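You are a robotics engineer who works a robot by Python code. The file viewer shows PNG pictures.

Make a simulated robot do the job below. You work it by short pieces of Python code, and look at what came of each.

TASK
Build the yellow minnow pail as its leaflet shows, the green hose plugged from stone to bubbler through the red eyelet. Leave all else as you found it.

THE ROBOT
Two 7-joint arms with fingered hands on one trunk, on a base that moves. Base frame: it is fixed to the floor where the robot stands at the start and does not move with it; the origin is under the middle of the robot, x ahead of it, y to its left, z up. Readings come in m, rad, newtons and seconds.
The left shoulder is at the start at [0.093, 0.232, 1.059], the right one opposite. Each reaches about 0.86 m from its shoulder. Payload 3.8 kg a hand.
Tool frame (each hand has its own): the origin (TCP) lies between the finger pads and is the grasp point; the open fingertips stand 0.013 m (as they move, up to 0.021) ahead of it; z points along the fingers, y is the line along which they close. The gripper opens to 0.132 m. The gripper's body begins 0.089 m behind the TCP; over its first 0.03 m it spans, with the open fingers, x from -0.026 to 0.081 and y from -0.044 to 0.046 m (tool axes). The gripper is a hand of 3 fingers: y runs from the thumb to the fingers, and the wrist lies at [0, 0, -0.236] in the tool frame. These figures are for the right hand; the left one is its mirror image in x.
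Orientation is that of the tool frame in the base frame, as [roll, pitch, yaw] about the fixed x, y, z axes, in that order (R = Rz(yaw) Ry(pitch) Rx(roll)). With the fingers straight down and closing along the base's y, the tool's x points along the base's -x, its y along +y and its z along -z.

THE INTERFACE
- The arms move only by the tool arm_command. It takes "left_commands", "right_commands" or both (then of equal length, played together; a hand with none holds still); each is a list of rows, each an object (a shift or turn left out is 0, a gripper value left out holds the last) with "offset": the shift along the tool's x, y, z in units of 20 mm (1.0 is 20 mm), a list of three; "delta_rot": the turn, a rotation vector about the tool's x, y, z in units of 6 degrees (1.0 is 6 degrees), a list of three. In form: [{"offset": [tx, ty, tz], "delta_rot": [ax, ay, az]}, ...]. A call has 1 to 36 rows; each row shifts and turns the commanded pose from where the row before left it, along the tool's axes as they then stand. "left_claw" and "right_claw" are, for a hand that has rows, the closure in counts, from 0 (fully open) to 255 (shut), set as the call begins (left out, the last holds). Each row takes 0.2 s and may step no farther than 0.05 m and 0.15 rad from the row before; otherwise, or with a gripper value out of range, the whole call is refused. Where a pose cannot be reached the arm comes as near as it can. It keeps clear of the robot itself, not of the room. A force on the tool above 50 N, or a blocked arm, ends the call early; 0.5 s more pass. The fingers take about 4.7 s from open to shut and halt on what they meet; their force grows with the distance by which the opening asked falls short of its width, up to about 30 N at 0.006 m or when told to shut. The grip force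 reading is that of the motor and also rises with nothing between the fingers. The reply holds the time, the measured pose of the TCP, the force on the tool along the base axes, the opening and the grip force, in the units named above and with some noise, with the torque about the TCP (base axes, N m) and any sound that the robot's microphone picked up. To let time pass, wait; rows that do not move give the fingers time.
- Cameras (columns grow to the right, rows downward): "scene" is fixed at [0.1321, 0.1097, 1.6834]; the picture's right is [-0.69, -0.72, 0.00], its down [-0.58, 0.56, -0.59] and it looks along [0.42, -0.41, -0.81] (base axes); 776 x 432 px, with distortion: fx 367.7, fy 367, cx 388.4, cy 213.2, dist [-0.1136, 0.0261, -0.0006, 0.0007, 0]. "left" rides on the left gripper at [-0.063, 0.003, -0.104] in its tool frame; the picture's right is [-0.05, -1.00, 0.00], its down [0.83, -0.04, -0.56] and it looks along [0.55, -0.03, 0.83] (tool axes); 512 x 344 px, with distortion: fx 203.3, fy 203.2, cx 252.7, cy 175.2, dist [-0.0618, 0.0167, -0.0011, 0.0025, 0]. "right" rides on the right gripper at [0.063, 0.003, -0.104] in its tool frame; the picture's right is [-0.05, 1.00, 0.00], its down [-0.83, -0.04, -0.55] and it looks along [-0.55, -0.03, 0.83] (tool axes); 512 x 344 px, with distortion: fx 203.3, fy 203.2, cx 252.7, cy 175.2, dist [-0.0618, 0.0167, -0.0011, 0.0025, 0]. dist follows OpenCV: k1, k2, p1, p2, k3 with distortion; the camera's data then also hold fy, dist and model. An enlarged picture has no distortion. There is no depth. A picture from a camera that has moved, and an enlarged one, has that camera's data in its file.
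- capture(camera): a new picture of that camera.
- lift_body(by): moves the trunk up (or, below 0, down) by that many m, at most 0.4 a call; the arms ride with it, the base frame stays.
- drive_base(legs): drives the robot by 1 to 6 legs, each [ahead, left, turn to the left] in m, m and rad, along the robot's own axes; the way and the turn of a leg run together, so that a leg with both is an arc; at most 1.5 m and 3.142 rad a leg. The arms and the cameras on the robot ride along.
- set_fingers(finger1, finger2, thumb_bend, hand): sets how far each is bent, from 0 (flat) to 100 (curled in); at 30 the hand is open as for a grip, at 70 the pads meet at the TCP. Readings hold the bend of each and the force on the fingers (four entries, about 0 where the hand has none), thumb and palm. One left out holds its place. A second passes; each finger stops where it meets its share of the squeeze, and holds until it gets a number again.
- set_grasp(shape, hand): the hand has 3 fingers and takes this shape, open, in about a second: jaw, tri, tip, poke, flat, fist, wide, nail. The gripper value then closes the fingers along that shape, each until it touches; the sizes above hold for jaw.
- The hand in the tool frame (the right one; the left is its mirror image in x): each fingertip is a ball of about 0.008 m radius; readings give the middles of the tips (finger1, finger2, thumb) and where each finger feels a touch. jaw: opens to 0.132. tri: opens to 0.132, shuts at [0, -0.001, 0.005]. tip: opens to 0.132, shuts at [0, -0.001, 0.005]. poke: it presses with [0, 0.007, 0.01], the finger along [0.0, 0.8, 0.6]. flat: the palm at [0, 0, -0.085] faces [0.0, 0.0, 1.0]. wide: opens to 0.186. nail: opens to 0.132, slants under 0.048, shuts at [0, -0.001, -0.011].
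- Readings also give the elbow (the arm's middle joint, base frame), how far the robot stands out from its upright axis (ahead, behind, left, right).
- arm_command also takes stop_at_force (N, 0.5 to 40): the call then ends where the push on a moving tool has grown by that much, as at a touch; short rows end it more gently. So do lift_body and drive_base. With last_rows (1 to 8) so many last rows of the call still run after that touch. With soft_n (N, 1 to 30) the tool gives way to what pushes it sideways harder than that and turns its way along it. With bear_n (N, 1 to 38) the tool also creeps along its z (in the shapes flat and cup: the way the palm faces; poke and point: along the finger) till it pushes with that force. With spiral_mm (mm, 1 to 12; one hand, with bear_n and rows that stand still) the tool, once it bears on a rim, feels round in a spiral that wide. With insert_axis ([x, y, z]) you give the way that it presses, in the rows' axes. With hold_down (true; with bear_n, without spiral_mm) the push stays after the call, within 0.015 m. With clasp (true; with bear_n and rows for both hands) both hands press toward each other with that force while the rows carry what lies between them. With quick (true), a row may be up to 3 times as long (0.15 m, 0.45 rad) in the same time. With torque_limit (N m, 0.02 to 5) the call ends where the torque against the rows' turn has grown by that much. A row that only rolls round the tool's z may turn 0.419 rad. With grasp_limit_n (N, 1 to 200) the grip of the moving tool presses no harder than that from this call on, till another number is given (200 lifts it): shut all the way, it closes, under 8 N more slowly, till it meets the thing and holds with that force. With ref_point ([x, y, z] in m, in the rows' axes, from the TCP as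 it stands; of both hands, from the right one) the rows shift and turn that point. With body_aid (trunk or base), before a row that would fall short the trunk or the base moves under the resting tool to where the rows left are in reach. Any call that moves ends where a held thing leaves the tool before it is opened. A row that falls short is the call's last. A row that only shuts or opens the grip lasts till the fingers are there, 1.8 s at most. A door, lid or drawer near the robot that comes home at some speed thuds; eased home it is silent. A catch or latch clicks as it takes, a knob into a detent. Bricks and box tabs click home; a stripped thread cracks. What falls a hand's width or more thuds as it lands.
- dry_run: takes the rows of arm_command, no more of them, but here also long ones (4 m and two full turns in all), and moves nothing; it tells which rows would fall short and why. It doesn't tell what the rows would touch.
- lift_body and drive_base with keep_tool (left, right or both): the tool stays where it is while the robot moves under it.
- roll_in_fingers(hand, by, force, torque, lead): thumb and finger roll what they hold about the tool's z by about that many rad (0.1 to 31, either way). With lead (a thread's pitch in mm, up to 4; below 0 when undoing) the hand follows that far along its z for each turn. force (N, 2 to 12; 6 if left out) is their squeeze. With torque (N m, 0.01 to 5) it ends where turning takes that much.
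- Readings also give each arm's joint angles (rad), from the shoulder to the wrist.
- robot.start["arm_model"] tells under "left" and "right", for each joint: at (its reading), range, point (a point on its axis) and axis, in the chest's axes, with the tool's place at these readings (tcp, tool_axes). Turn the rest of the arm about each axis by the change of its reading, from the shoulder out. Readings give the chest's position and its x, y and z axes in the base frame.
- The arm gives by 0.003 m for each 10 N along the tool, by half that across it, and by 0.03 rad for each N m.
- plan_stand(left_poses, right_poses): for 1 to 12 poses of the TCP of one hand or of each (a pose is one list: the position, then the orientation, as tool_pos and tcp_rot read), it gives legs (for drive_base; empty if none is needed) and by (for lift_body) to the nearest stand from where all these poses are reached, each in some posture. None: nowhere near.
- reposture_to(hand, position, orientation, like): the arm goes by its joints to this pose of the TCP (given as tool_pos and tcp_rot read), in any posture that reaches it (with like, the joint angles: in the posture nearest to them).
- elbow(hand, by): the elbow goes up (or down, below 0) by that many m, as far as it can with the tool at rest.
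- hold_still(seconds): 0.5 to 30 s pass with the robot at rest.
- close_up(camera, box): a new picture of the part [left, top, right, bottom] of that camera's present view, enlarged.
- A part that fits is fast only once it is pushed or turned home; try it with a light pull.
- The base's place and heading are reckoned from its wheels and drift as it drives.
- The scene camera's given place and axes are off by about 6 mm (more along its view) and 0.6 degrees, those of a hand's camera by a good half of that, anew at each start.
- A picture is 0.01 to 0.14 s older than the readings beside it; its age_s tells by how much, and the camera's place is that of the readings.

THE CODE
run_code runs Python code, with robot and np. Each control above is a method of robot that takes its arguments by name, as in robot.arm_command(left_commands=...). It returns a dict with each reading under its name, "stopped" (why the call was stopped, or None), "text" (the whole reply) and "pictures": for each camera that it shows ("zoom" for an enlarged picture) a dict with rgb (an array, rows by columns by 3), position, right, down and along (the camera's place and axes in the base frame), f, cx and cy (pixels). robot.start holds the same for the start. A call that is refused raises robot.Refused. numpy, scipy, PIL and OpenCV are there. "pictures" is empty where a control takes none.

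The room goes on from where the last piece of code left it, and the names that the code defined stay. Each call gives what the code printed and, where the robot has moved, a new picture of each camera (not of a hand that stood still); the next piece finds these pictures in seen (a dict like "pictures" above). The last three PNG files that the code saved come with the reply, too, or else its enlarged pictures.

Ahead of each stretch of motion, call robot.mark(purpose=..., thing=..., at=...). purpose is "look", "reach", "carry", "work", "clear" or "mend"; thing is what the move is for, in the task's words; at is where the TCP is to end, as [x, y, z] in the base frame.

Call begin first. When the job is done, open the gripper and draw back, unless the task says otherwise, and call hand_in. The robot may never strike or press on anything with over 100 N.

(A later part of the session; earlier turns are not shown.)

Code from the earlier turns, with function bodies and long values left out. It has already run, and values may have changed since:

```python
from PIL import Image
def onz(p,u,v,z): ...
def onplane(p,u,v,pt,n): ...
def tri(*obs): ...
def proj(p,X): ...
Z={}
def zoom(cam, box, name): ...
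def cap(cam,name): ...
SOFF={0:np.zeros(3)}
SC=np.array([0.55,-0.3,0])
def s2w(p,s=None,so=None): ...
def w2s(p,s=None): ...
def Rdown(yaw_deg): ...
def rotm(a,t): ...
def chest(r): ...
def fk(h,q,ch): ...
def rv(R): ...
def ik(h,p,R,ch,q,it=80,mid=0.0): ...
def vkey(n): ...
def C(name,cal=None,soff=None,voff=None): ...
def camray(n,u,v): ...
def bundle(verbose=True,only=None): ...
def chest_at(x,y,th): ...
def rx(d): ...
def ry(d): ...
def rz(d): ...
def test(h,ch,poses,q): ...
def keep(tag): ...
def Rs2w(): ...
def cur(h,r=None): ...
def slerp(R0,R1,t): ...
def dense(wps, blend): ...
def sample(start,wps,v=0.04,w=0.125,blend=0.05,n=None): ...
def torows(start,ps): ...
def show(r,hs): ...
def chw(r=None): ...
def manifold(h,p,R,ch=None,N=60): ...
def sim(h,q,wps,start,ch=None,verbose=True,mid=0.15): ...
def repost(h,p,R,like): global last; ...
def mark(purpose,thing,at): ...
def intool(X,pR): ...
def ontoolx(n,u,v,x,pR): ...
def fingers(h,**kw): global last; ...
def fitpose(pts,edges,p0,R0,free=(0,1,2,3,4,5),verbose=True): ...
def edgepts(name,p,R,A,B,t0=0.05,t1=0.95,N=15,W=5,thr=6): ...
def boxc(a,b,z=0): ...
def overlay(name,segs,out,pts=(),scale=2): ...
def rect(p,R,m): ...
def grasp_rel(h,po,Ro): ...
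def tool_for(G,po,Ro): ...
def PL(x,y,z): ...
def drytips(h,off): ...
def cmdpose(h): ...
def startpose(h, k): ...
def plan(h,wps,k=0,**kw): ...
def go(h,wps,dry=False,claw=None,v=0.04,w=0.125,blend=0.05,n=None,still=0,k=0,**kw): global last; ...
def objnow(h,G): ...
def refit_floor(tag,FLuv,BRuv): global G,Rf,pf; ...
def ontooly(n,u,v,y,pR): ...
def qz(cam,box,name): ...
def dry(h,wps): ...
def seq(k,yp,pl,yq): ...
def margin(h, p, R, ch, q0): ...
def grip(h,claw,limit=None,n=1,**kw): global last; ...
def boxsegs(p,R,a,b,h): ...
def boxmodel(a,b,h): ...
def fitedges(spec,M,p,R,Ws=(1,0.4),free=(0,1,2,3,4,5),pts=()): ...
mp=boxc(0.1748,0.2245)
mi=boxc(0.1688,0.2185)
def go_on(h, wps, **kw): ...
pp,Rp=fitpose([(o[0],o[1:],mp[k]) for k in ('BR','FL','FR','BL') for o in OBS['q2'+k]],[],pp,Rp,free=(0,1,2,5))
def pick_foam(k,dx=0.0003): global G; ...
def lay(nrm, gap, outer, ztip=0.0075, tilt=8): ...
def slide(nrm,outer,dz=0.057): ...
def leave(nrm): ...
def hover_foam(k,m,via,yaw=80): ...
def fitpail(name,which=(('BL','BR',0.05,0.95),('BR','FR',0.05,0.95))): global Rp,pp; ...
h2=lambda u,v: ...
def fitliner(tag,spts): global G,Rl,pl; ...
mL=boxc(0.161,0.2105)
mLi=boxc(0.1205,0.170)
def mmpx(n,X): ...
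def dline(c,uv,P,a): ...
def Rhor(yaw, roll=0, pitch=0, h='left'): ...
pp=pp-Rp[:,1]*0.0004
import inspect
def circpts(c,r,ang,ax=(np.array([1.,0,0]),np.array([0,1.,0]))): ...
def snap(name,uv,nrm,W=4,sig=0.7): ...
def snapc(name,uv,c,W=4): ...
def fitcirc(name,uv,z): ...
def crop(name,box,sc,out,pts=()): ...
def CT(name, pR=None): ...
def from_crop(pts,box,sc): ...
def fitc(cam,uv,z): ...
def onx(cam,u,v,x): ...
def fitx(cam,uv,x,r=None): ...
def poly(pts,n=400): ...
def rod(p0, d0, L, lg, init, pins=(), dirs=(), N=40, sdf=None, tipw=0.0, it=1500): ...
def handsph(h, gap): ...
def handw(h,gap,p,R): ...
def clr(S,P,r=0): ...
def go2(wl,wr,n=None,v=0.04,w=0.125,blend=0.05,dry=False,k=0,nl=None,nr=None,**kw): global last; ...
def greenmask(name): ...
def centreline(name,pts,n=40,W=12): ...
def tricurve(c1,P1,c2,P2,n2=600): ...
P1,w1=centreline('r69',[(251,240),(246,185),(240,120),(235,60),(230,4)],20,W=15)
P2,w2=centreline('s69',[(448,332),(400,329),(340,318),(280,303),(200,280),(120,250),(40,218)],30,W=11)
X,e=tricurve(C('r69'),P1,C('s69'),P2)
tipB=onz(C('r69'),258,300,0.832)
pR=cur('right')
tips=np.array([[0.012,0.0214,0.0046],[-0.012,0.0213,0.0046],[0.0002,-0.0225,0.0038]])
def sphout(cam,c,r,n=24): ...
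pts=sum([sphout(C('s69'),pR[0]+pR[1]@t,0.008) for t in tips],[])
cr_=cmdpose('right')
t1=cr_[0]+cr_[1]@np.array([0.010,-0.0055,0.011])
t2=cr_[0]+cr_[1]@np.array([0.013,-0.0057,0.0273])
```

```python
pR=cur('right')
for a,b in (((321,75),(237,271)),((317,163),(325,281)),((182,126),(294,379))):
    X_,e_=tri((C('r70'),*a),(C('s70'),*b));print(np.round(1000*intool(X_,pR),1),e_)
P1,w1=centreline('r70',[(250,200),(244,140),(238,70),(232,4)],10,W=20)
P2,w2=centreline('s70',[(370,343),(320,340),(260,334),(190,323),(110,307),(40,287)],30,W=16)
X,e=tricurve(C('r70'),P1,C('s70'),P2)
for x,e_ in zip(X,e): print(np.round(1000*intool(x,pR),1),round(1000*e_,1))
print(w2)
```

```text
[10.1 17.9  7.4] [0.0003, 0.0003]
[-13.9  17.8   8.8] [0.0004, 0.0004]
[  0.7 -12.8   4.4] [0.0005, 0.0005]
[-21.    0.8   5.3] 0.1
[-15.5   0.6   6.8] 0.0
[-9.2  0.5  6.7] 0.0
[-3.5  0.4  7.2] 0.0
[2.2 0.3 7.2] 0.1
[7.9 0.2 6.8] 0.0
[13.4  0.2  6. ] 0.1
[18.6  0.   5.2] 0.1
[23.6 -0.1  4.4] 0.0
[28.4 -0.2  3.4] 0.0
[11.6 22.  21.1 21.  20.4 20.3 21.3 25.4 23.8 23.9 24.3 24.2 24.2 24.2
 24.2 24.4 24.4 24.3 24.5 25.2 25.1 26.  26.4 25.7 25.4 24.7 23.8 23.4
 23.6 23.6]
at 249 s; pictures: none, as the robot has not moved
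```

```python
rows=[{'offset':[0,-0.07,0.04]},{'offset':[0,0,0]}]
r=robot.arm_command(right_commands=rows,right_claw=255,grasp_limit_n=4);last=r;show(r,['right','left'])
cap('right','R71');zoom('right',[190,125,330,265],'r71');zoom('scene',[335,235,410,277],'s71')
```

```text
t 250.1 stopped: None
right p [ 0.4793 -0.143   0.8627] F [0.1, -0.7, -0.8] T [-0.01, -0.04, -0.01] gap 0.0 grip 0.1 bend [69.0, 69.0, 70.0] ff [0.0, 0.0, 0.1, 0.0, 0.1, 0.0] 
  tips [[0.0116, 0.0099, 0.0064], [-0.0123, 0.0082, 0.0057], [-0.0001, -0.0104, 0.0046]] q [1.497, 1.279, -1.639, 2.41, -2.176, 0.822, -0.88] elbow [0.3767, -0.4985, 1.1919]
left p [0.5772 0.0636 0.9931] F [0.1, 1.7, -1.1] T [-0.01, 0.0, 0.0] gap 0.0229 grip 12.2 bend [62.0, 64.0, 63.0] ff [6.2, 5.5, 0.1, 0.1, 11.2, 0.1] 
  tips [[-0.0118, 0.0208, 0.0052], [0.012, 0.0177, 0.0054], [-0.0004, -0.02, 0.0041]] q [1.599, 0.803, -1.058, 1.756, -1.555, 1.735, 0.77] elbow [0.465, 0.3433, 1.1805]
  > left_touch: [[-0.009, 0.0155, 0.0051], [0.007, 0.0135, 0.0047], [-0.0011, -0.0138, 0.0032]]
  > right joints allow a turn about the tool's z of: [4.712, -2.967]
  > stops so far: 1
at 250 s; pictures: scene, right, R71.png, r71.png, s71.png
```

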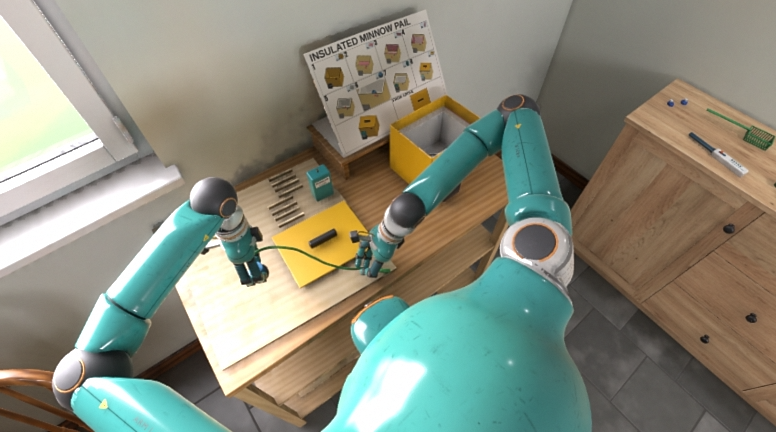

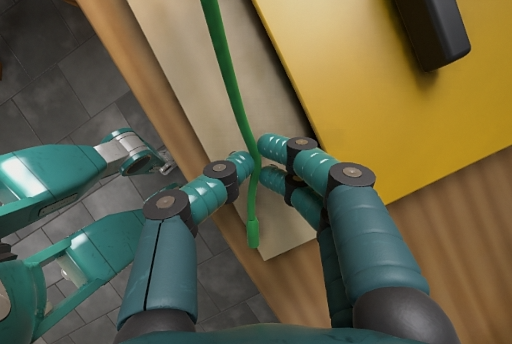

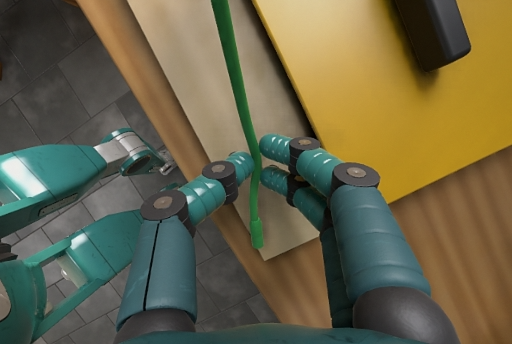

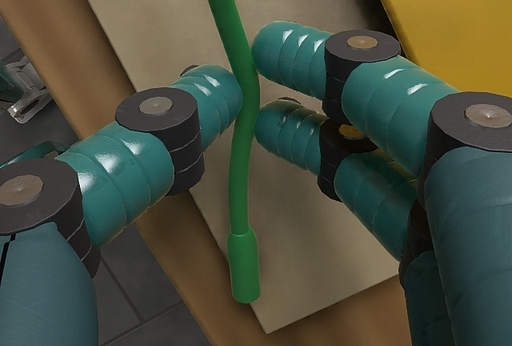

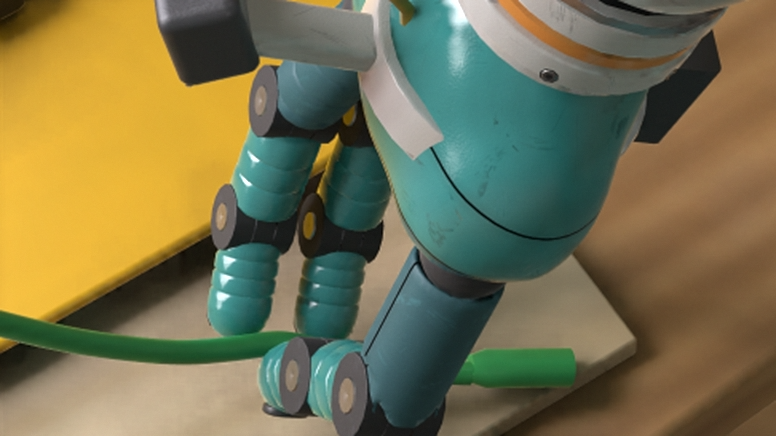

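```python
r=robot.hold_still(seconds=0.5);last=r;show(r,['right'])
print(r['right_touch'] if 'right_touch' in r else None)
zoom('right',[190,125,330,265],'r72');zoom('scene',[335,235,410,277],'s72');zoom('left',[215,235,315,315],'l72')
```

```text
t 252.0 stopped: None
right p [ 0.4794 -0.143   0.8628] F [-0.4, 0.7, 0.0] T [0.01, 0.0, -0.04] gap 0.0 grip 4.1 bend [70.0, 70.0, 70.0] ff [0.1, 0.1, 0.1, 0.0, 0.0, 0.0] 
  tips [[0.0121, 0.0058, 0.0077], [-0.0117, 0.0074, 0.0072], [-0.0001, -0.0109, 0.0066]] q [1.497, 1.281, -1.639, 2.41, -2.176, 0.822, -0.88] elbow [0.3767, -0.4985, 1.1919]
  > left_mean force: [-0.08, -0.06, -1.05]
  > left_touch: [[-0.0089, 0.0162, 0.0058], [0.0074, 0.0138, 0.0048], [-0.001, -0.0142, 0.0042]]
  > right_mean force: [-0.1, 0.19, -0.19]
  > stops so far: 1
None
at 252 s; pictures: scene, r72.png, s72.png, l72.png
```

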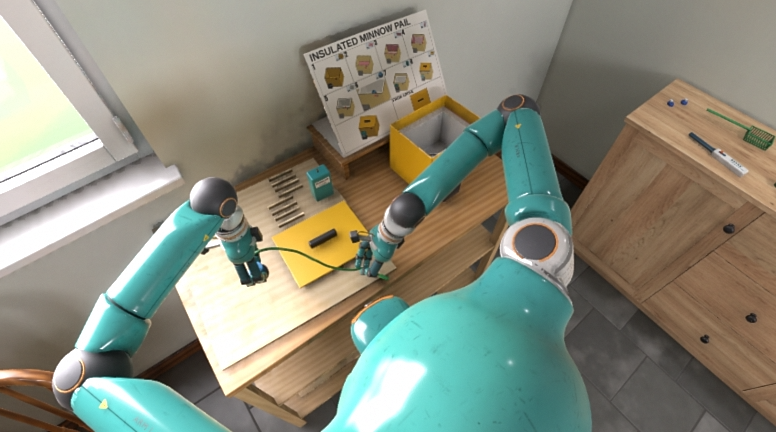

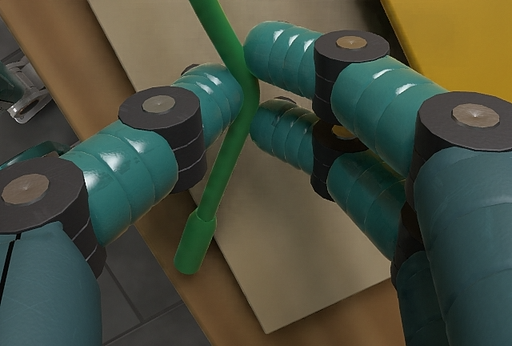

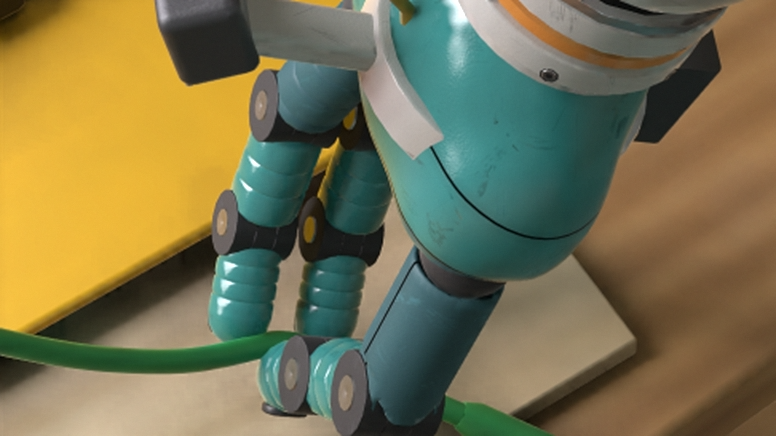

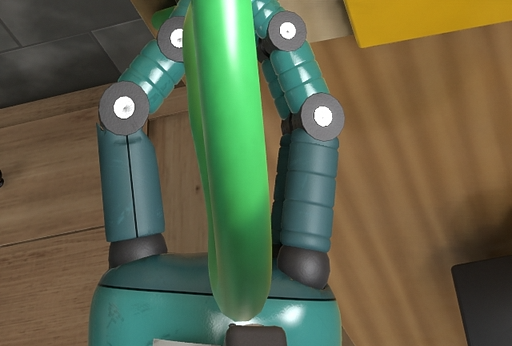

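```python
r=grip('right',255,limit=14,n=3)
zoom('right',[190,125,330,265],'r73');zoom('scene',[335,240,410,285],'s73')
```

```text
t 252.8 stopped: None
right p [ 0.4794 -0.143   0.8628] F [-1.0, 1.2, 0.4] T [-0.01, 0.01, -0.03] gap 0.0 grip 13.7 bend [71.0, 70.0, 70.0] ff [0.1, 0.0, 0.0, 0.1, 0.0, 0.1] 
  tips [[0.0122, 0.0058, 0.0054], [-0.0127, 0.0053, 0.0069], [0.0004, -0.0099, 0.0053]] q [1.497, 1.281, -1.639, 2.41, -2.176, 0.82, -0.88] elbow [0.3767, -0.4985, 1.1919]
  > left_mean force: [-0.17, -0.03, -1.48]
  > left_touch: [[-0.009, 0.0157, 0.0059], [0.007, 0.0137, 0.0049], [-0.0011, -0.0142, 0.0035]]
  > right_mean force: [-0.18, -0.51, -0.3]
  > right joints allow a turn about the tool's z of: [4.712, -2.967]
  > stops so far: 1
at 253 s; pictures: scene, r73.png, s73.png
```

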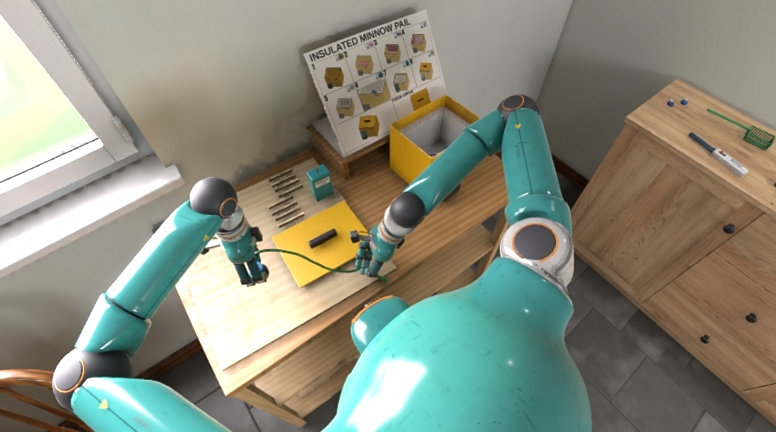

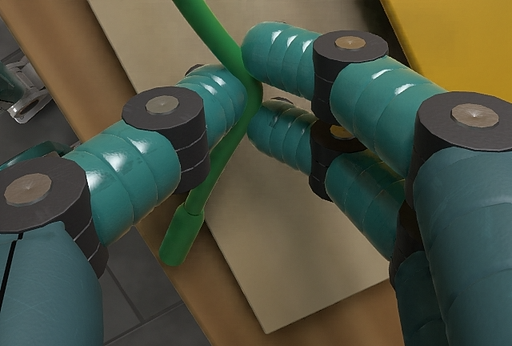

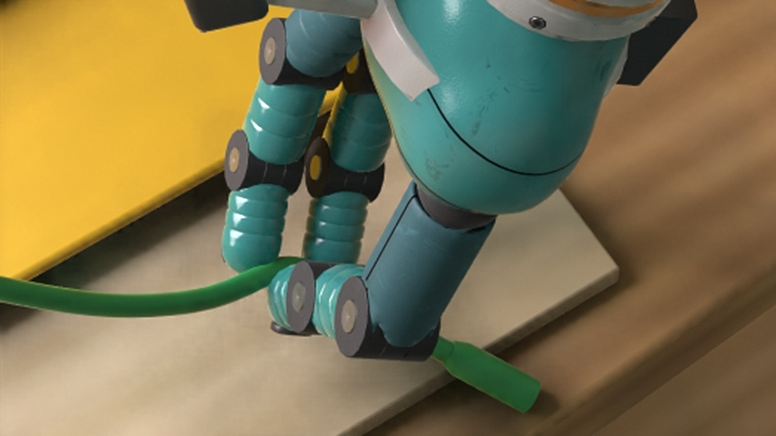

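```python
cl_=cmdpose('left');cr_=cmdpose('right')
mark('carry','air stone with the green hose',PL(0.0015,0,-0.121))
r=go2([(cl_[0]+np.array([0.005,-0.025,0.02]),cl_[1])],[(cr_[0]+np.array([0.008,-0.012,0.045]),Rhor(54,0,72,'right'))],v=0.012,w=0.05)
zoom('right',[190,125,330,265],'r74');zoom('scene',[335,225,410,280],'s74')
```

```text
t 254.7 stopped: None
left p [0.5814 0.039  1.013 ] F [-1.0, 0.6, -1.8] T [0.01, 0.02, -0.02] gap 0.0229 grip 12.1 bend [62.0, 64.0, 63.0] ff [6.2, 5.5, 0.1, 0.0, 11.2, 0.0] 
  tips [[-0.0118, 0.0208, 0.0052], [0.012, 0.0177, 0.0054], [-0.0004, -0.02, 0.0041]] q [1.653, 0.735, -1.058, 1.681, -1.538, 1.759, 0.778] elbow [0.4705, 0.3151, 1.1927]
right p [ 0.4884 -0.1545  0.9101] F [0.4, 1.3, -0.4] T [-0.01, -0.02, -0.01] gap 0.0 grip 13.6 bend [71.0, 70.0, 70.0] ff [0.1, 0.0, 0.1, 0.0, 0.0, 0.0] 
  tips [[0.0122, 0.0058, 0.0054], [-0.0127, 0.0053, 0.0069], [0.0004, -0.0099, 0.0053]] q [1.688, 1.279, -1.623, 2.375, -1.833, 0.962, -0.977] elbow [0.3847, -0.4856, 1.2363]
  > left_touch: [[-0.0091, 0.0158, 0.0046], [0.0069, 0.014, 0.0051], [-0.0014, -0.0143, 0.004]]
  > left joints allow a turn about the tool's z of: [3.665, -2.269]
  > right joints allow a turn about the tool's z of: [4.014, -2.094]
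  > stops so far: 1
left err mm [-1.1913  1.2391 -0.2333] deg [-0.2938  0.0636  0.114 ]
right err mm [0.6814 0.8454 0.4791] deg [-0.0264 -0.0208 -0.0651]
at 255 s; pictures: scene, right, left, r74.png, s74.png
```

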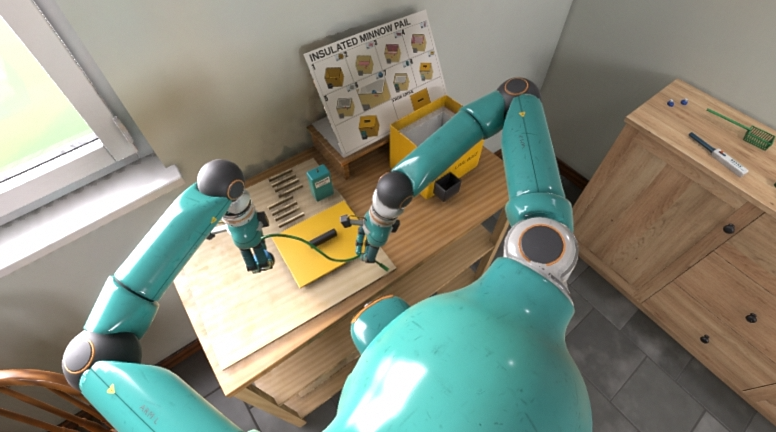

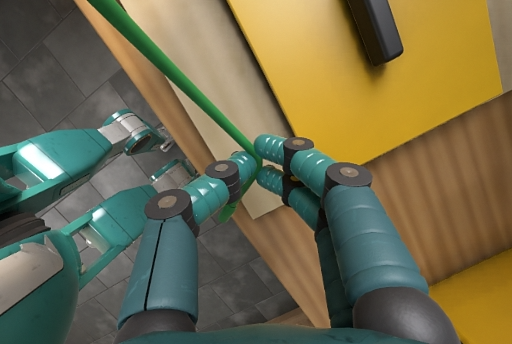

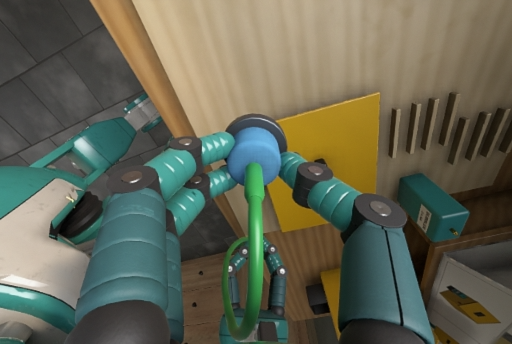

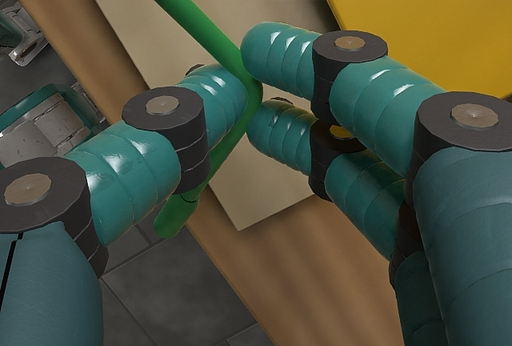

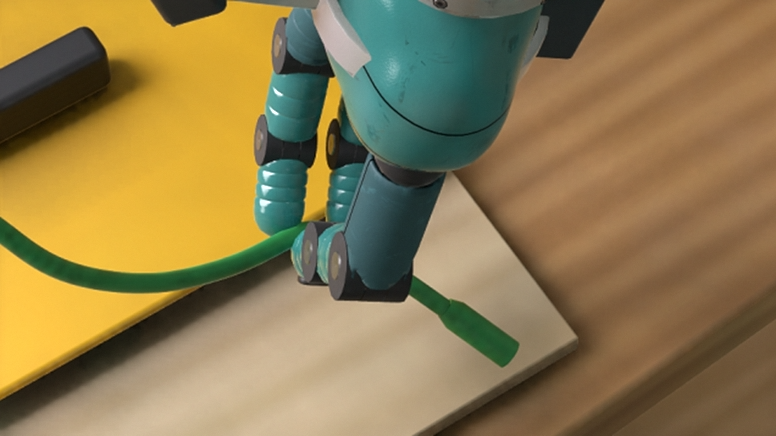

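```python
pR=cur('right')
for nm,a,b in (('tip',(165,231),(509,354)),('junc',(190,196),(446,310))):
    X_,e_=tri((C('r74'),*a),(C('s74'),*b));print(nm,X_,np.round(1000*intool(X_,pR),1),e_)
P1,w1=centreline('r74',[(232,62),(205,33),(176,3)],6,W=20)
P2,w2=centreline('s74',[(290,240),(250,259),(200,276),(150,282),(100,279),(50,263)],30,W=16)
X,e=tricurve(C('r74'),P1,C('s74'),P2)
for x,e_ in zip(X,e): print(np.round(1000*intool(x,pR),1),round(1000*e_,1))
X_,e_=tri((C('r74'),271,53),(C('s74'),279,213));print(np.round(1000*intool(X_,pR),1),e_)
```

```text
tip [ 0.4292 -0.1798  0.872 ] [-64.3 -33.   19.2] [0.0013, 0.0013]
junc [ 0.4494 -0.1721  0.8831] [-43.7 -21.2  14.2] [0.0012, 0.0012]
[ 7.8 -2.5  6.2] 0.5
[11.3 -5.5  5.1] 0.0
[14.8 -8.   4.6] 0.0
[ 18.1 -10.5   4.2] 0.0
[ 21.5 -12.8   3.2] 0.0
[ 25.  -14.4   3.1] 0.1
[9.2 6.4 7.6] [0.0008, 0.0008]
at 255 s; pictures: none, as the robot has not moved
```

```python
off=np.array([0.135-0.1245,-0.46+0.0167,0])
wl=[(PL(0.0015,0,0.085)-off,Rdown(31))];wr=[(PL(-0.10,-0.17,0.075)-off,Rdown(208))]
print(wl[0][0],wr[0][0])
r=go2(wl,wr,v=0.03,w=0.08)
zoom('right',[190,125,330,265],'r75')
print(last['robot x, y, heading'])
```

```text
[ 0.6059 -0.1156  1.0795] [ 0.4922 -0.2776  1.0695]
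t 257.1 stopped: None
left p [ 0.606  -0.1158  1.0798] F [0.5, 0.1, -1.6] T [-0.02, -0.01, 0.01] gap 0.0229 grip 11.8 bend [62.0, 64.0, 63.0] ff [6.1, 5.4, 0.1, 0.0, 11.1, 0.0] 
  tips [[-0.0118, 0.0208, 0.0052], [0.012, 0.0177, 0.0054], [-0.0004, -0.02, 0.0041]] q [1.972, 0.295, -1.124, 1.065, -1.484, 1.78, 0.183] elbow [0.471, 0.153, 1.2506]
right p [ 0.4907 -0.2769  1.0705] F [-0.2, -0.1, 0.4] T [0.02, 0.0, -0.01] gap 0.0 grip 14.0 bend [71.0, 70.0, 70.0] ff [0.0, 0.0, 0.0, 0.1, 0.1, 0.0] 
  tips [[0.0122, 0.0058, 0.0054], [-0.0126, 0.0062, 0.0054], [0.0004, -0.0099, 0.0053]] q [2.021, 1.534, -1.499, 2.149, -1.171, 1.532, -1.049] elbow [0.3141, -0.5147, 1.3059]
  > left_touch: [[-0.0093, 0.0158, 0.0049], [0.0068, 0.0138, 0.0049], [-0.0009, -0.0133, 0.0037]]
  > left joints allow a turn about the tool's z of: [3.142, -2.793]
  > right joints allow a turn about the tool's z of: [4.014, -1.92]
  > stops so far: 1
left err mm [ 0.1077 -0.2102  0.2671] deg [-0.3338 -0.0665 -0.1105]
right err mm [-1.4667  0.7693  0.9671] deg [ 0.0839 -0.0852  0.1051]
[0.1245, -0.0167, 0.004]
at 257 s; pictures: scene, right, left, r75.png
```

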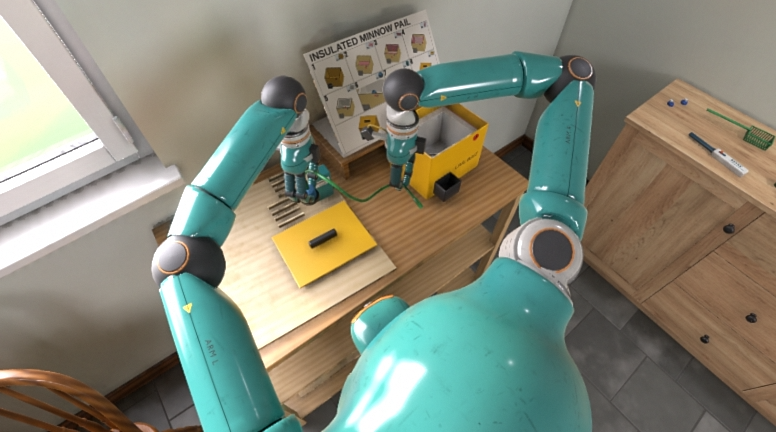

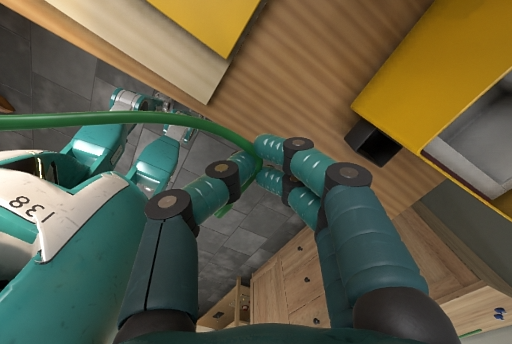

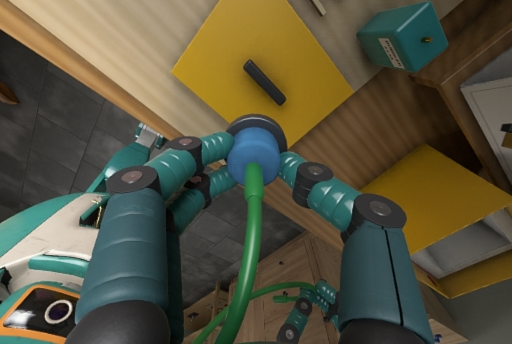

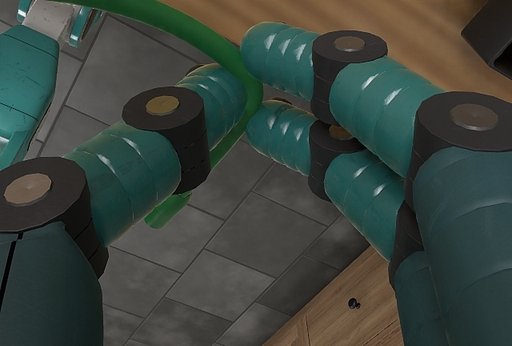

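```python
cap('left','L75');cap('right','R75');cap('scene','S75')
zoom('right',[320,105,420,180],'r75p');zoom('left',[220,45,320,120],'l75h')
zoom('left',[340,0,460,81],'l75b');zoom('scene',[310,155,440,228],'s75');zoom('left',[255,265,341,323],'l75t')
```

```text
at 257 s; pictures: l75b.png, s75.png, l75t.png
```

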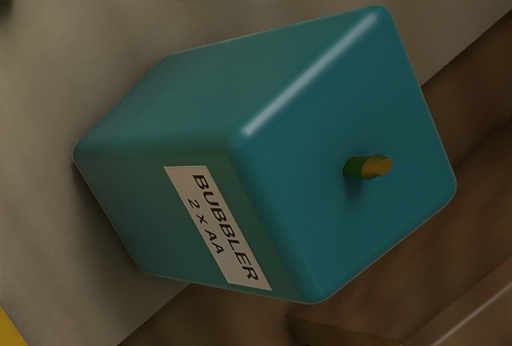

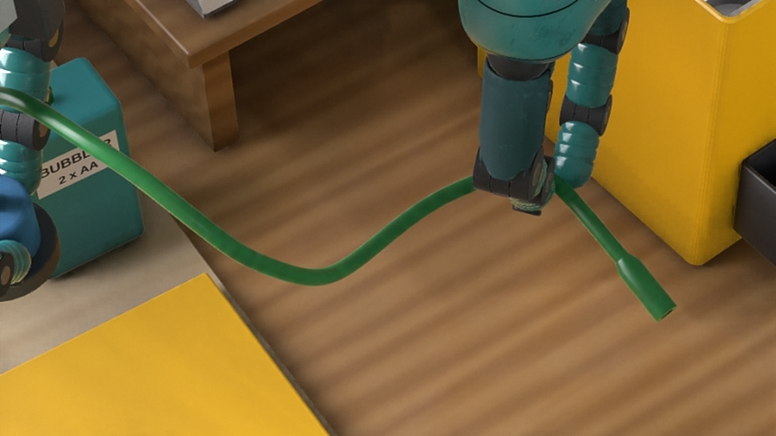

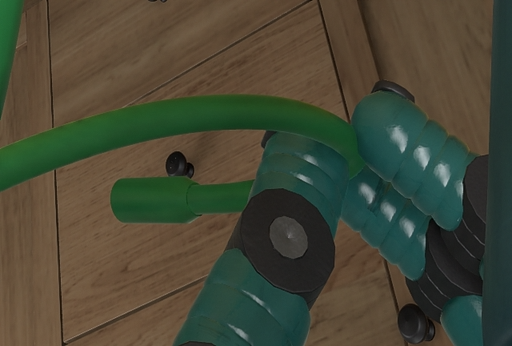

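```python
pR=cur('right')
for nm,a,b,c in (('tip',(154,221),(666,313),(114,200)),('junc',None,(623,258),(197,200))):
    o=[(C('s75'),*b),(C('l75t'),*c)]+([(C('r75'),*a)] if a else [])
    X_,e_=tri(*o);print(nm,X_,np.round(1000*intool(X_,pR),1),e_)
d=w2s(PL(0.0015,0,0.085))-np.array(last['left_tool_pos']);th=last['robot x, y, heading'][2]
leg=rotm([0,0,1],-th)@d;print(leg)
r=robot.drive_base(legs=[[float(leg[0]),float(leg[1]),0.0]]);last=r
SOFF[4]=SOFF[3].copy();cur_stand=4
show(r,['left','right']);print(r['robot x, y, heading'])
cap('scene','S76');cap('right','R76');cap('left','L76')
```

```text
tip [ 0.4207 -0.2733  1.0469] [-60.1 -36.1  23.5] [0.0009, 0.0015, 0.0017]
junc [ 0.4463 -0.2755  1.0548] [-38.6 -22.1  15.6] [0.0002, 0.0002]
[ 0.0133 -0.443  -0.0003]
t 261.6 stopped: None
left p [ 0.6199 -0.5463  1.0799] F [-0.1, -0.2, -1.1] T [-0.01, -0.03, 0.02] gap 0.0231 grip 12.6 bend [62.0, 64.0, 63.0] ff [6.4, 6.0, 0.0, 0.1, 11.6, 0.0] 
  tips [[-0.0114, 0.0196, 0.0052], [0.012, 0.0177, 0.0054], [-0.0004, -0.02, 0.0041]] q [1.974, 0.291, -1.124, 1.059, -1.48, 1.785, 0.182] elbow [0.4876, -0.2817, 1.2488]
right p [ 0.5087 -0.7113  1.0691] F [-1.1, -1.5, -0.7] T [0.04, -0.01, -0.02] gap 0.0 grip 13.7 bend [71.0, 71.0, 70.0] ff [0.0, 0.0, 0.0, 0.0, 0.0, 0.0] 
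  tips [[0.0122, 0.0058, 0.0054], [-0.0126, 0.0062, 0.0054], [0.0004, -0.0099, 0.0053]] q [2.021, 1.532, -1.501, 2.149, -1.173, 1.532, -1.049] elbow [0.337, -0.95, 1.3074]
  > left_touch: [[-0.0089, 0.0151, 0.0049], [0.0081, 0.0142, 0.0051], [-0.0011, -0.0138, 0.0047]]
  > stops so far: 1
[0.1432, -0.456, 0.023]
at 262 s; pictures: scene, right, left, S76.png, R76.png, L76.png
```

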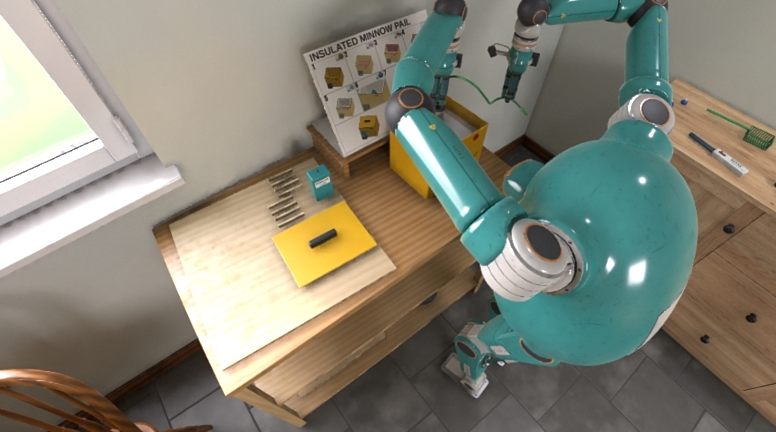

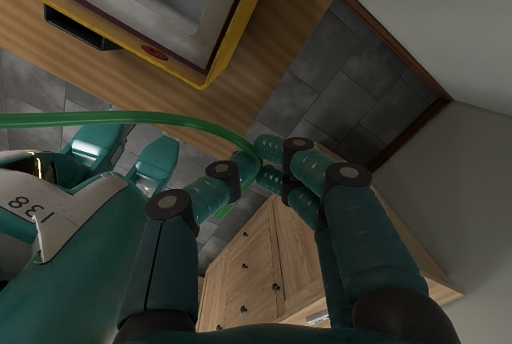

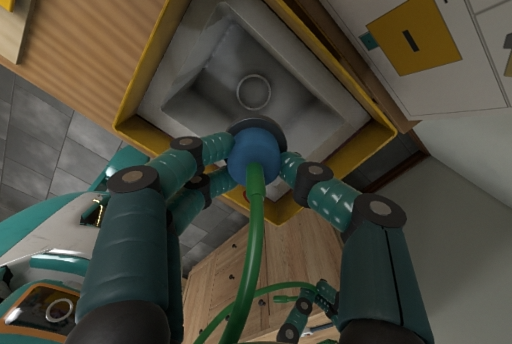

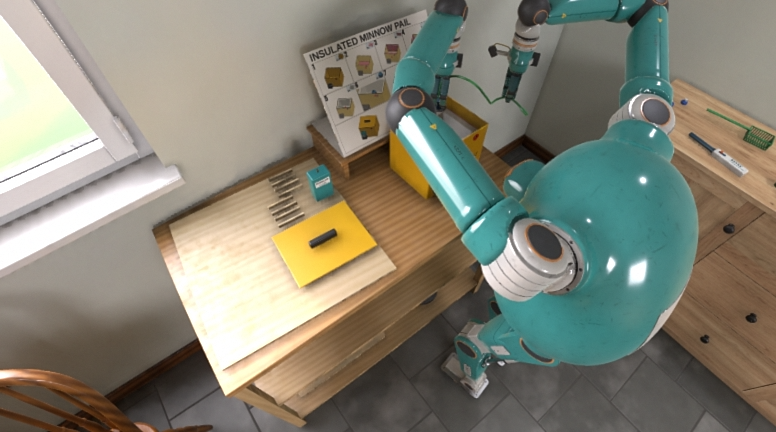

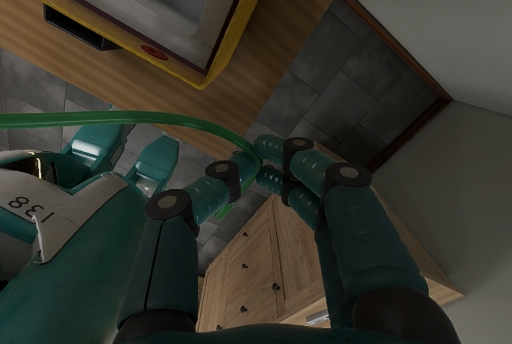

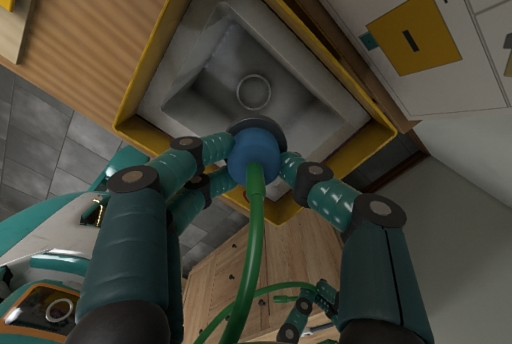

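```python
zoom('left',[90,100,176,158],'l76a');zoom('left',[340,100,426,158],'l76b');zoom('left',[225,178,311,236],'l76c');zoom('right',[135,35,235,102],'r76');zoom('left',[212,63,298,121],'l76r');zoom('left',[350,0,470,81],'l76f')
def tile(names,out,g=1.0,cols=2):
    ims=[np.clip(255*(Z[n]['rgb']/255.)**g,0,255).astype(np.uint8) for n in names];h=max(i.shape[0] for i in ims);w=max(i.shape[1] for i in ims)
    rows=(len(ims)+cols-1)//cols;T=np.zeros((h*rows,w*cols,3),np.uint8)
    for k,i in enumerate(ims): T[(k//cols)*h:(k//cols)*h+i.shape[0],(k%cols)*w:(k%cols)*w+i.shape[1]]=i
    Image.fromarray(T).save(out+'.png');print('tile',w,h)
tile(['l76a','l76b','l76c','r76'],'t1',0.7);tile(['l76r','l76f'],'t2',0.7)
print(mp,mi,mL,mLi)
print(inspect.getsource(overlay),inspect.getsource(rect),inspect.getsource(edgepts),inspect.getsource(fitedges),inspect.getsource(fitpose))
```

```text
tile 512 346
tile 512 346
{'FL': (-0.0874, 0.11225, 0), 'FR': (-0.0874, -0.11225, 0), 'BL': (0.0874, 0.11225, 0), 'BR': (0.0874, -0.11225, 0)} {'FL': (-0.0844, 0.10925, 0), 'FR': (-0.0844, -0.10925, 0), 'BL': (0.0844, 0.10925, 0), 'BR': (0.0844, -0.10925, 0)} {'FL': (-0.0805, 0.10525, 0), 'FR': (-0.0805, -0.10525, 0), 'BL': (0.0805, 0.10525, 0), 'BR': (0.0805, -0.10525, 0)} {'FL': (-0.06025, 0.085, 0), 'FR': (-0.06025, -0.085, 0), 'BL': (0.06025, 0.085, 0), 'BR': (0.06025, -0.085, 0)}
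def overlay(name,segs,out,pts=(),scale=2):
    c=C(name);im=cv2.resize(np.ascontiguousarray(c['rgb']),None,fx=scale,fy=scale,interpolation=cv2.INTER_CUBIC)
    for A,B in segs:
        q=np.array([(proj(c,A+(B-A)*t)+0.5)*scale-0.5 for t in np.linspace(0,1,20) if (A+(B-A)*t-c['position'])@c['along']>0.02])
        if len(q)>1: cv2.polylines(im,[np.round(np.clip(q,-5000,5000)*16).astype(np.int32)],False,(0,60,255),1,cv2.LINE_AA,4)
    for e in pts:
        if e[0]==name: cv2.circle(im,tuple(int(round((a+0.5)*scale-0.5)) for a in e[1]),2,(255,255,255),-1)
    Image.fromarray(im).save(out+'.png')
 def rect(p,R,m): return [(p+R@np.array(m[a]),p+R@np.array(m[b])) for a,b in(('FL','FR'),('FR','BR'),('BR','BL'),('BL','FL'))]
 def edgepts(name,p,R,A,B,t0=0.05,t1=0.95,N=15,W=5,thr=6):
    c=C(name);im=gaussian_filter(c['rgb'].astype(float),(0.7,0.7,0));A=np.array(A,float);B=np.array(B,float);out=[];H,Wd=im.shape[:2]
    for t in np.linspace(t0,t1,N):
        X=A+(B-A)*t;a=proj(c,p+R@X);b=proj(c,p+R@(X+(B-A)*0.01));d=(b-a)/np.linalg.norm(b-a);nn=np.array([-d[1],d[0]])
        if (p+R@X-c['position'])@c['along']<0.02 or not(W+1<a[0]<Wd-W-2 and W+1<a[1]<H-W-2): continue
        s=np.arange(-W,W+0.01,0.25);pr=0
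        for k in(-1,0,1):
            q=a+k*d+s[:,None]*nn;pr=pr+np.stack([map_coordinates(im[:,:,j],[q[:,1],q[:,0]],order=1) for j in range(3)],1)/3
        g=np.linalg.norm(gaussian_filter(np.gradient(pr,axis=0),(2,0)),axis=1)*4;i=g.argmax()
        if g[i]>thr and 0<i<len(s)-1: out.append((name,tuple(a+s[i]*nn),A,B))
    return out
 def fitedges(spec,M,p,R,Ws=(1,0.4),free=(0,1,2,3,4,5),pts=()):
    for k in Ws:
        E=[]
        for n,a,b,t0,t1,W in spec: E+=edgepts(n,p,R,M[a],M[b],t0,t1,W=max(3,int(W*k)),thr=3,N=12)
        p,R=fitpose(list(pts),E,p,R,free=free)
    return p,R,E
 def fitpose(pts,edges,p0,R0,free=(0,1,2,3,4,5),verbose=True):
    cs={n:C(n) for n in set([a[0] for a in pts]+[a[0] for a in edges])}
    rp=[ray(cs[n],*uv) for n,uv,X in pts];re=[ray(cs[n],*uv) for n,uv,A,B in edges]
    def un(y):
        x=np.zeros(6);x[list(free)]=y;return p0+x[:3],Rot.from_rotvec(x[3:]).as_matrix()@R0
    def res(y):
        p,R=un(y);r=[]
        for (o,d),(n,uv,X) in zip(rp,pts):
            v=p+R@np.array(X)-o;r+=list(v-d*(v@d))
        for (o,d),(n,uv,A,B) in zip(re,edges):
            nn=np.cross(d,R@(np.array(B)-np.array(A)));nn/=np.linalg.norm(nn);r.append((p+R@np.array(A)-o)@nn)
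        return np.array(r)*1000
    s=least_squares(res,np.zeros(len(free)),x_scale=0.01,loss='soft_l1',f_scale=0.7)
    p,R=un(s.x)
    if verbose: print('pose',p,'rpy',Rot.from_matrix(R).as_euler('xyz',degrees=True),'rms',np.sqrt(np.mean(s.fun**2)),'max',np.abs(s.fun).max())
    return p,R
at 262 s; pictures: l76f.png, t1.png, t2.png
```

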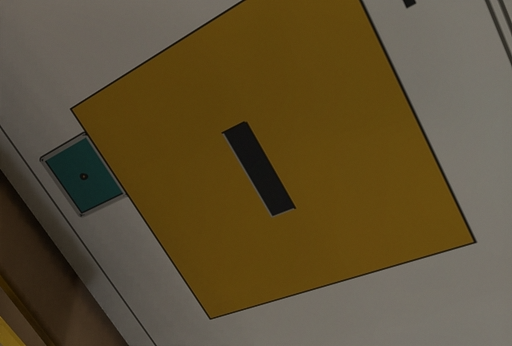

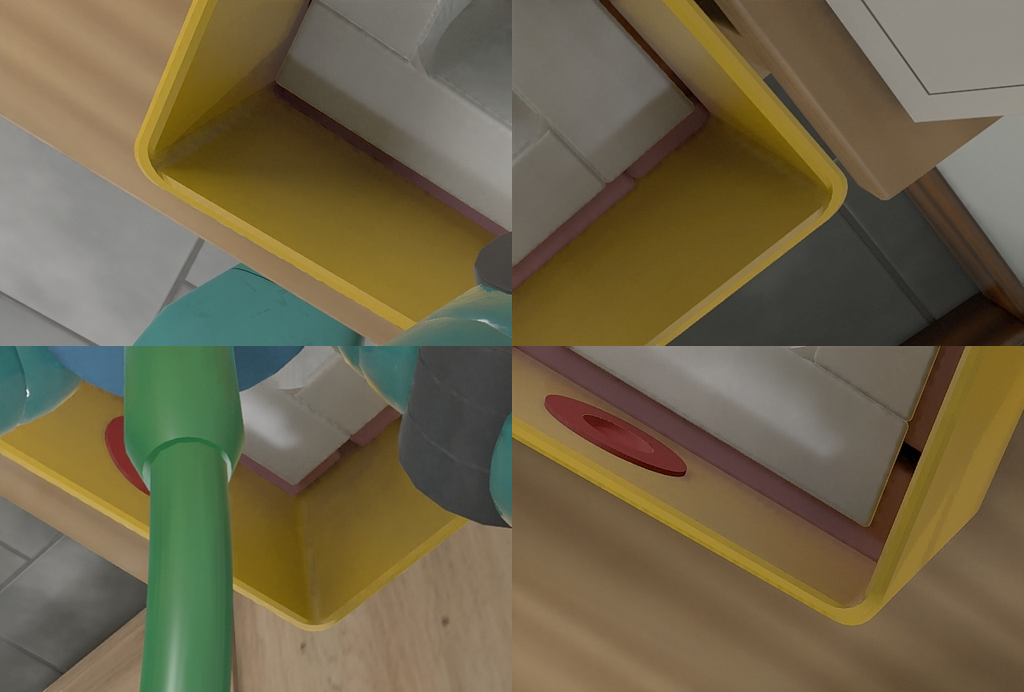

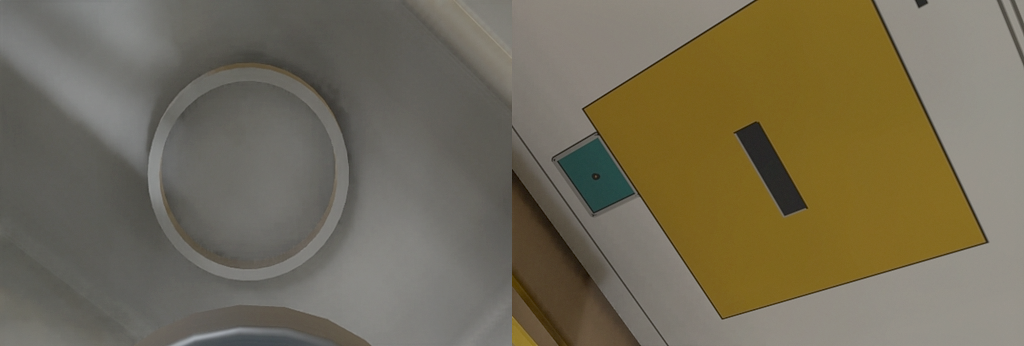

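```python
E0=[('l76a',uv,mp['FL'],mp['BL']) for uv in ((190,5),(160,85),(140,133))]+[('l76a',uv,mp['FL'],mp['FR']) for uv in ((160,188),(260,246),(400,329))]
E0+=[('l76b',uv,mp['BL'],mp['BR']) for uv in ((187,2),(325,160))]+[('l76b',uv,mp['FR'],mp['BR']) for uv in ((328,208),(250,272),(165,338))]
E0+=[('l76c',uv,mp['FL'],mp['FR']) for uv in ((5,110),(140,187),(290,277))]+[('l76c',uv,mp['FR'],mp['BR']) for uv in ((340,277),(410,220),(465,177))]
p1,R1=fitpose([],E0,pp,Rp,free=(0,1,2,5))
spec=[('l76a','FL','BL',0.05,0.25,4),('l76a','FL','FR',0.04,0.25,4),('l76b','BR','BL',0.04,0.2,4),('l76b','BR','FR',0.05,0.25,4),('l76c','FR','BR',0.05,0.22,4),('l76c','FR','FL',0.2,0.3,4),('l76c','FR','FL',0.03,0.08,4)]
p1,R1,E=fitedges(spec,mp,p1,R1,free=(0,1,2,5));print(pp)
for uv in ((5,93),(160,180),(320,272)): print(1000*R1.T@(onz(C('r76'),*uv,p1[2])-p1))
print('eyelet (right cam)',1000*R1.T@(onplane(C('r76'),104,87,p1+R1@np.array([-0.0835,0,0]),R1[:,0])-p1))
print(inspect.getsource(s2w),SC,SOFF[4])
cam=C('l76r')
ro=snapc('l76r',[(248+101*np.cos(a),174+106*np.sin(a)) for a in np.radians(np.arange(-30,211,15))],(248,174),4)
ri=snapc('l76r',[(248+88*np.cos(a),174+93*np.sin(a)) for a in np.radians(np.arange(0,360,15))],(248,174),4)
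for z in (0.846,0.851,0.856):
    a=fitc(cam,ro,z)[0];b=fitc(cam,ri,z)[0];print(z,a,b,1000*R1.T@(np.r_[b[:2],z]-p1))
```

```text
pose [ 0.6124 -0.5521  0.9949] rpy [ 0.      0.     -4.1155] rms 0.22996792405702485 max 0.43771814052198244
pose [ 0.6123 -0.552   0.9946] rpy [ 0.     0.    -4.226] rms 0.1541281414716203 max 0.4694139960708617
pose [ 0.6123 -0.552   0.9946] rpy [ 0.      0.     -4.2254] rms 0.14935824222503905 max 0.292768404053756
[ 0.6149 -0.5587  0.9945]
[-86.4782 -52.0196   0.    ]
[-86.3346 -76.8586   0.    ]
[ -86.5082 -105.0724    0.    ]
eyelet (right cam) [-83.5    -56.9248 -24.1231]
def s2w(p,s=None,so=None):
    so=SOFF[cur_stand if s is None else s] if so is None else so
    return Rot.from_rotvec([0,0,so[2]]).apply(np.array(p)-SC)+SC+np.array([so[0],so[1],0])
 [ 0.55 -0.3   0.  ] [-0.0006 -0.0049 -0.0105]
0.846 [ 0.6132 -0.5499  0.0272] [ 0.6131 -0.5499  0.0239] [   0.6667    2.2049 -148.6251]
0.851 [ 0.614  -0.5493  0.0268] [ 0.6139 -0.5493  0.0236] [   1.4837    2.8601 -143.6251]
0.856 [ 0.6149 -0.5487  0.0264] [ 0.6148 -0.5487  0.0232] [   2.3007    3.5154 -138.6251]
at 262 s; pictures: none, as the robot has not moved
```

```python
SOFF[4][:2]+=(pp-p1)[:2]
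zoom('left',[206,105,306,185],'l76s')
cam=CT('l76s');c0=np.array([0,0,0.0283])
uv=np.array([proj(cam,X) for X in circpts(c0,0.022,np.arange(135,226,10))]);uv2=snapc('l76s',uv,proj(cam,c0),7)
print(fitc(cam,uv2,0.0283))
c0=np.array([0,0,0.001]);uv=np.array([proj(cam,X) for X in circpts(c0,0.0158,np.r_[np.arange(-85,-25,10),np.arange(30,90,10)])]);uv3=snapc('l76s',uv,proj(cam,c0),7)
print(fitc(cam,uv3,0.001))
crop('l76s',(100,40,420,346),3,'c1',np.vstack([uv2,uv3]))
t=PL(0.0015,0.002,-0.072)
def pailclr(S,liner=True):
    # clearance of spheres to the pail's wall and the liner (pail frame)
    P=(S[:,:3]-pp)@Rp;out=[]
    def ring(P,a,b,ao,bo,zt):
        dx,dy=np.abs(P[:,0]),np.abs(P[:,1])
        din=np.minimum(a-dx,b-dy);dout=np.hypot(np.maximum(dx-ao,0),np.maximum(dy-bo,0))
        dh=np.where(din>0,din,dout);return np.hypot(dh,np.maximum(P[:,2]-zt,0))
    d=ring(P,0.0844,0.10925,0.0874,0.11225,0)
    d=np.minimum(d,ring(P-[0.0015,0.002,0],0.06025,0.085,0.0805,0.105,-0.037))
    q=np.abs(P-[-0.110,0.06,-0.13])-[0.024,0.034,0.025];d=np.minimum(d,np.linalg.norm(np.maximum(q,0),axis=1))
    d=d-S[:,3];i=np.argmin(d);return round(1000*d[i],1),np.round(1000*P[i])
for yw in (25,31,36): print(yw,pailclr(handw('left',0.028,PL(0.0015,0.002,-0.122),Rdown(yw))),pailclr(handw('left',0.042,PL(0.0015,0.002,-0.122),Rdown(yw))))
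r=go('left',[(PL(0.0015,0.002,0.03),Rdown(31)),(t,Rdown(31))],v=0.022,blend=0.03)
cap('left','L77');zoom('left',[206,90,306,158],'l77');zoom('right',[190,125,330,265],'r77')
```

```text
(array([-0.0027, -0.0003,  0.02  ]), array([-0.63,  0.58,  0.31,  0.06, -0.07, -0.11, -0.19, -0.19, -0.02,
        0.26]))
(array([0.0004, 0.0002, 0.0158]), array([-0.16, -0.01,  0.05,  0.09,  0.08, -0.  ,  0.03, -0.05, -0.12,
       -0.15,  0.08,  0.17]))
25 (np.float64(2.4), array([70., 31.,  0.])) (np.float64(2.4), array([70., 31.,  0.]))
31 (np.float64(5.8), array([67., 38.,  0.])) (np.float64(5.8), array([67., 38.,  0.]))
36 (np.float64(8.7), array([-40.,  32., -76.])) (np.float64(7.0), array([-41.,  34., -75.]))
t 264.2 stopped: None
left p [ 0.6182 -0.5568  0.9227] F [0.7, 0.5, -1.5] T [-0.03, 0.02, -0.02] gap 0.0232 grip 12.3 bend [62.0, 64.0, 63.0] ff [6.3, 6.1, 0.1, 0.0, 11.5, 0.0] 
  tips [[-0.0114, 0.0196, 0.0052], [0.012, 0.0177, 0.0054], [-0.0004, -0.02, 0.0041]] q [1.737, 0.25, -1.269, 1.168, -1.627, 1.559, 0.23] elbow [0.4943, -0.2733, 1.1632]
  > left_touch: [[-0.0091, 0.0154, 0.0044], [0.0078, 0.0138, 0.0042], [-0.0007, -0.0143, 0.0041]]
  > left joints allow a turn about the tool's z of: [3.142, -2.793]
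  > stops so far: 1
  err mm [1.6504 0.0493 0.1671] deg [-0.0108  0.1943  0.2901] track [1.6504 0.0493 0.1671]
at 264 s; pictures: scene, left, L77.png, l77.png, r77.png
```

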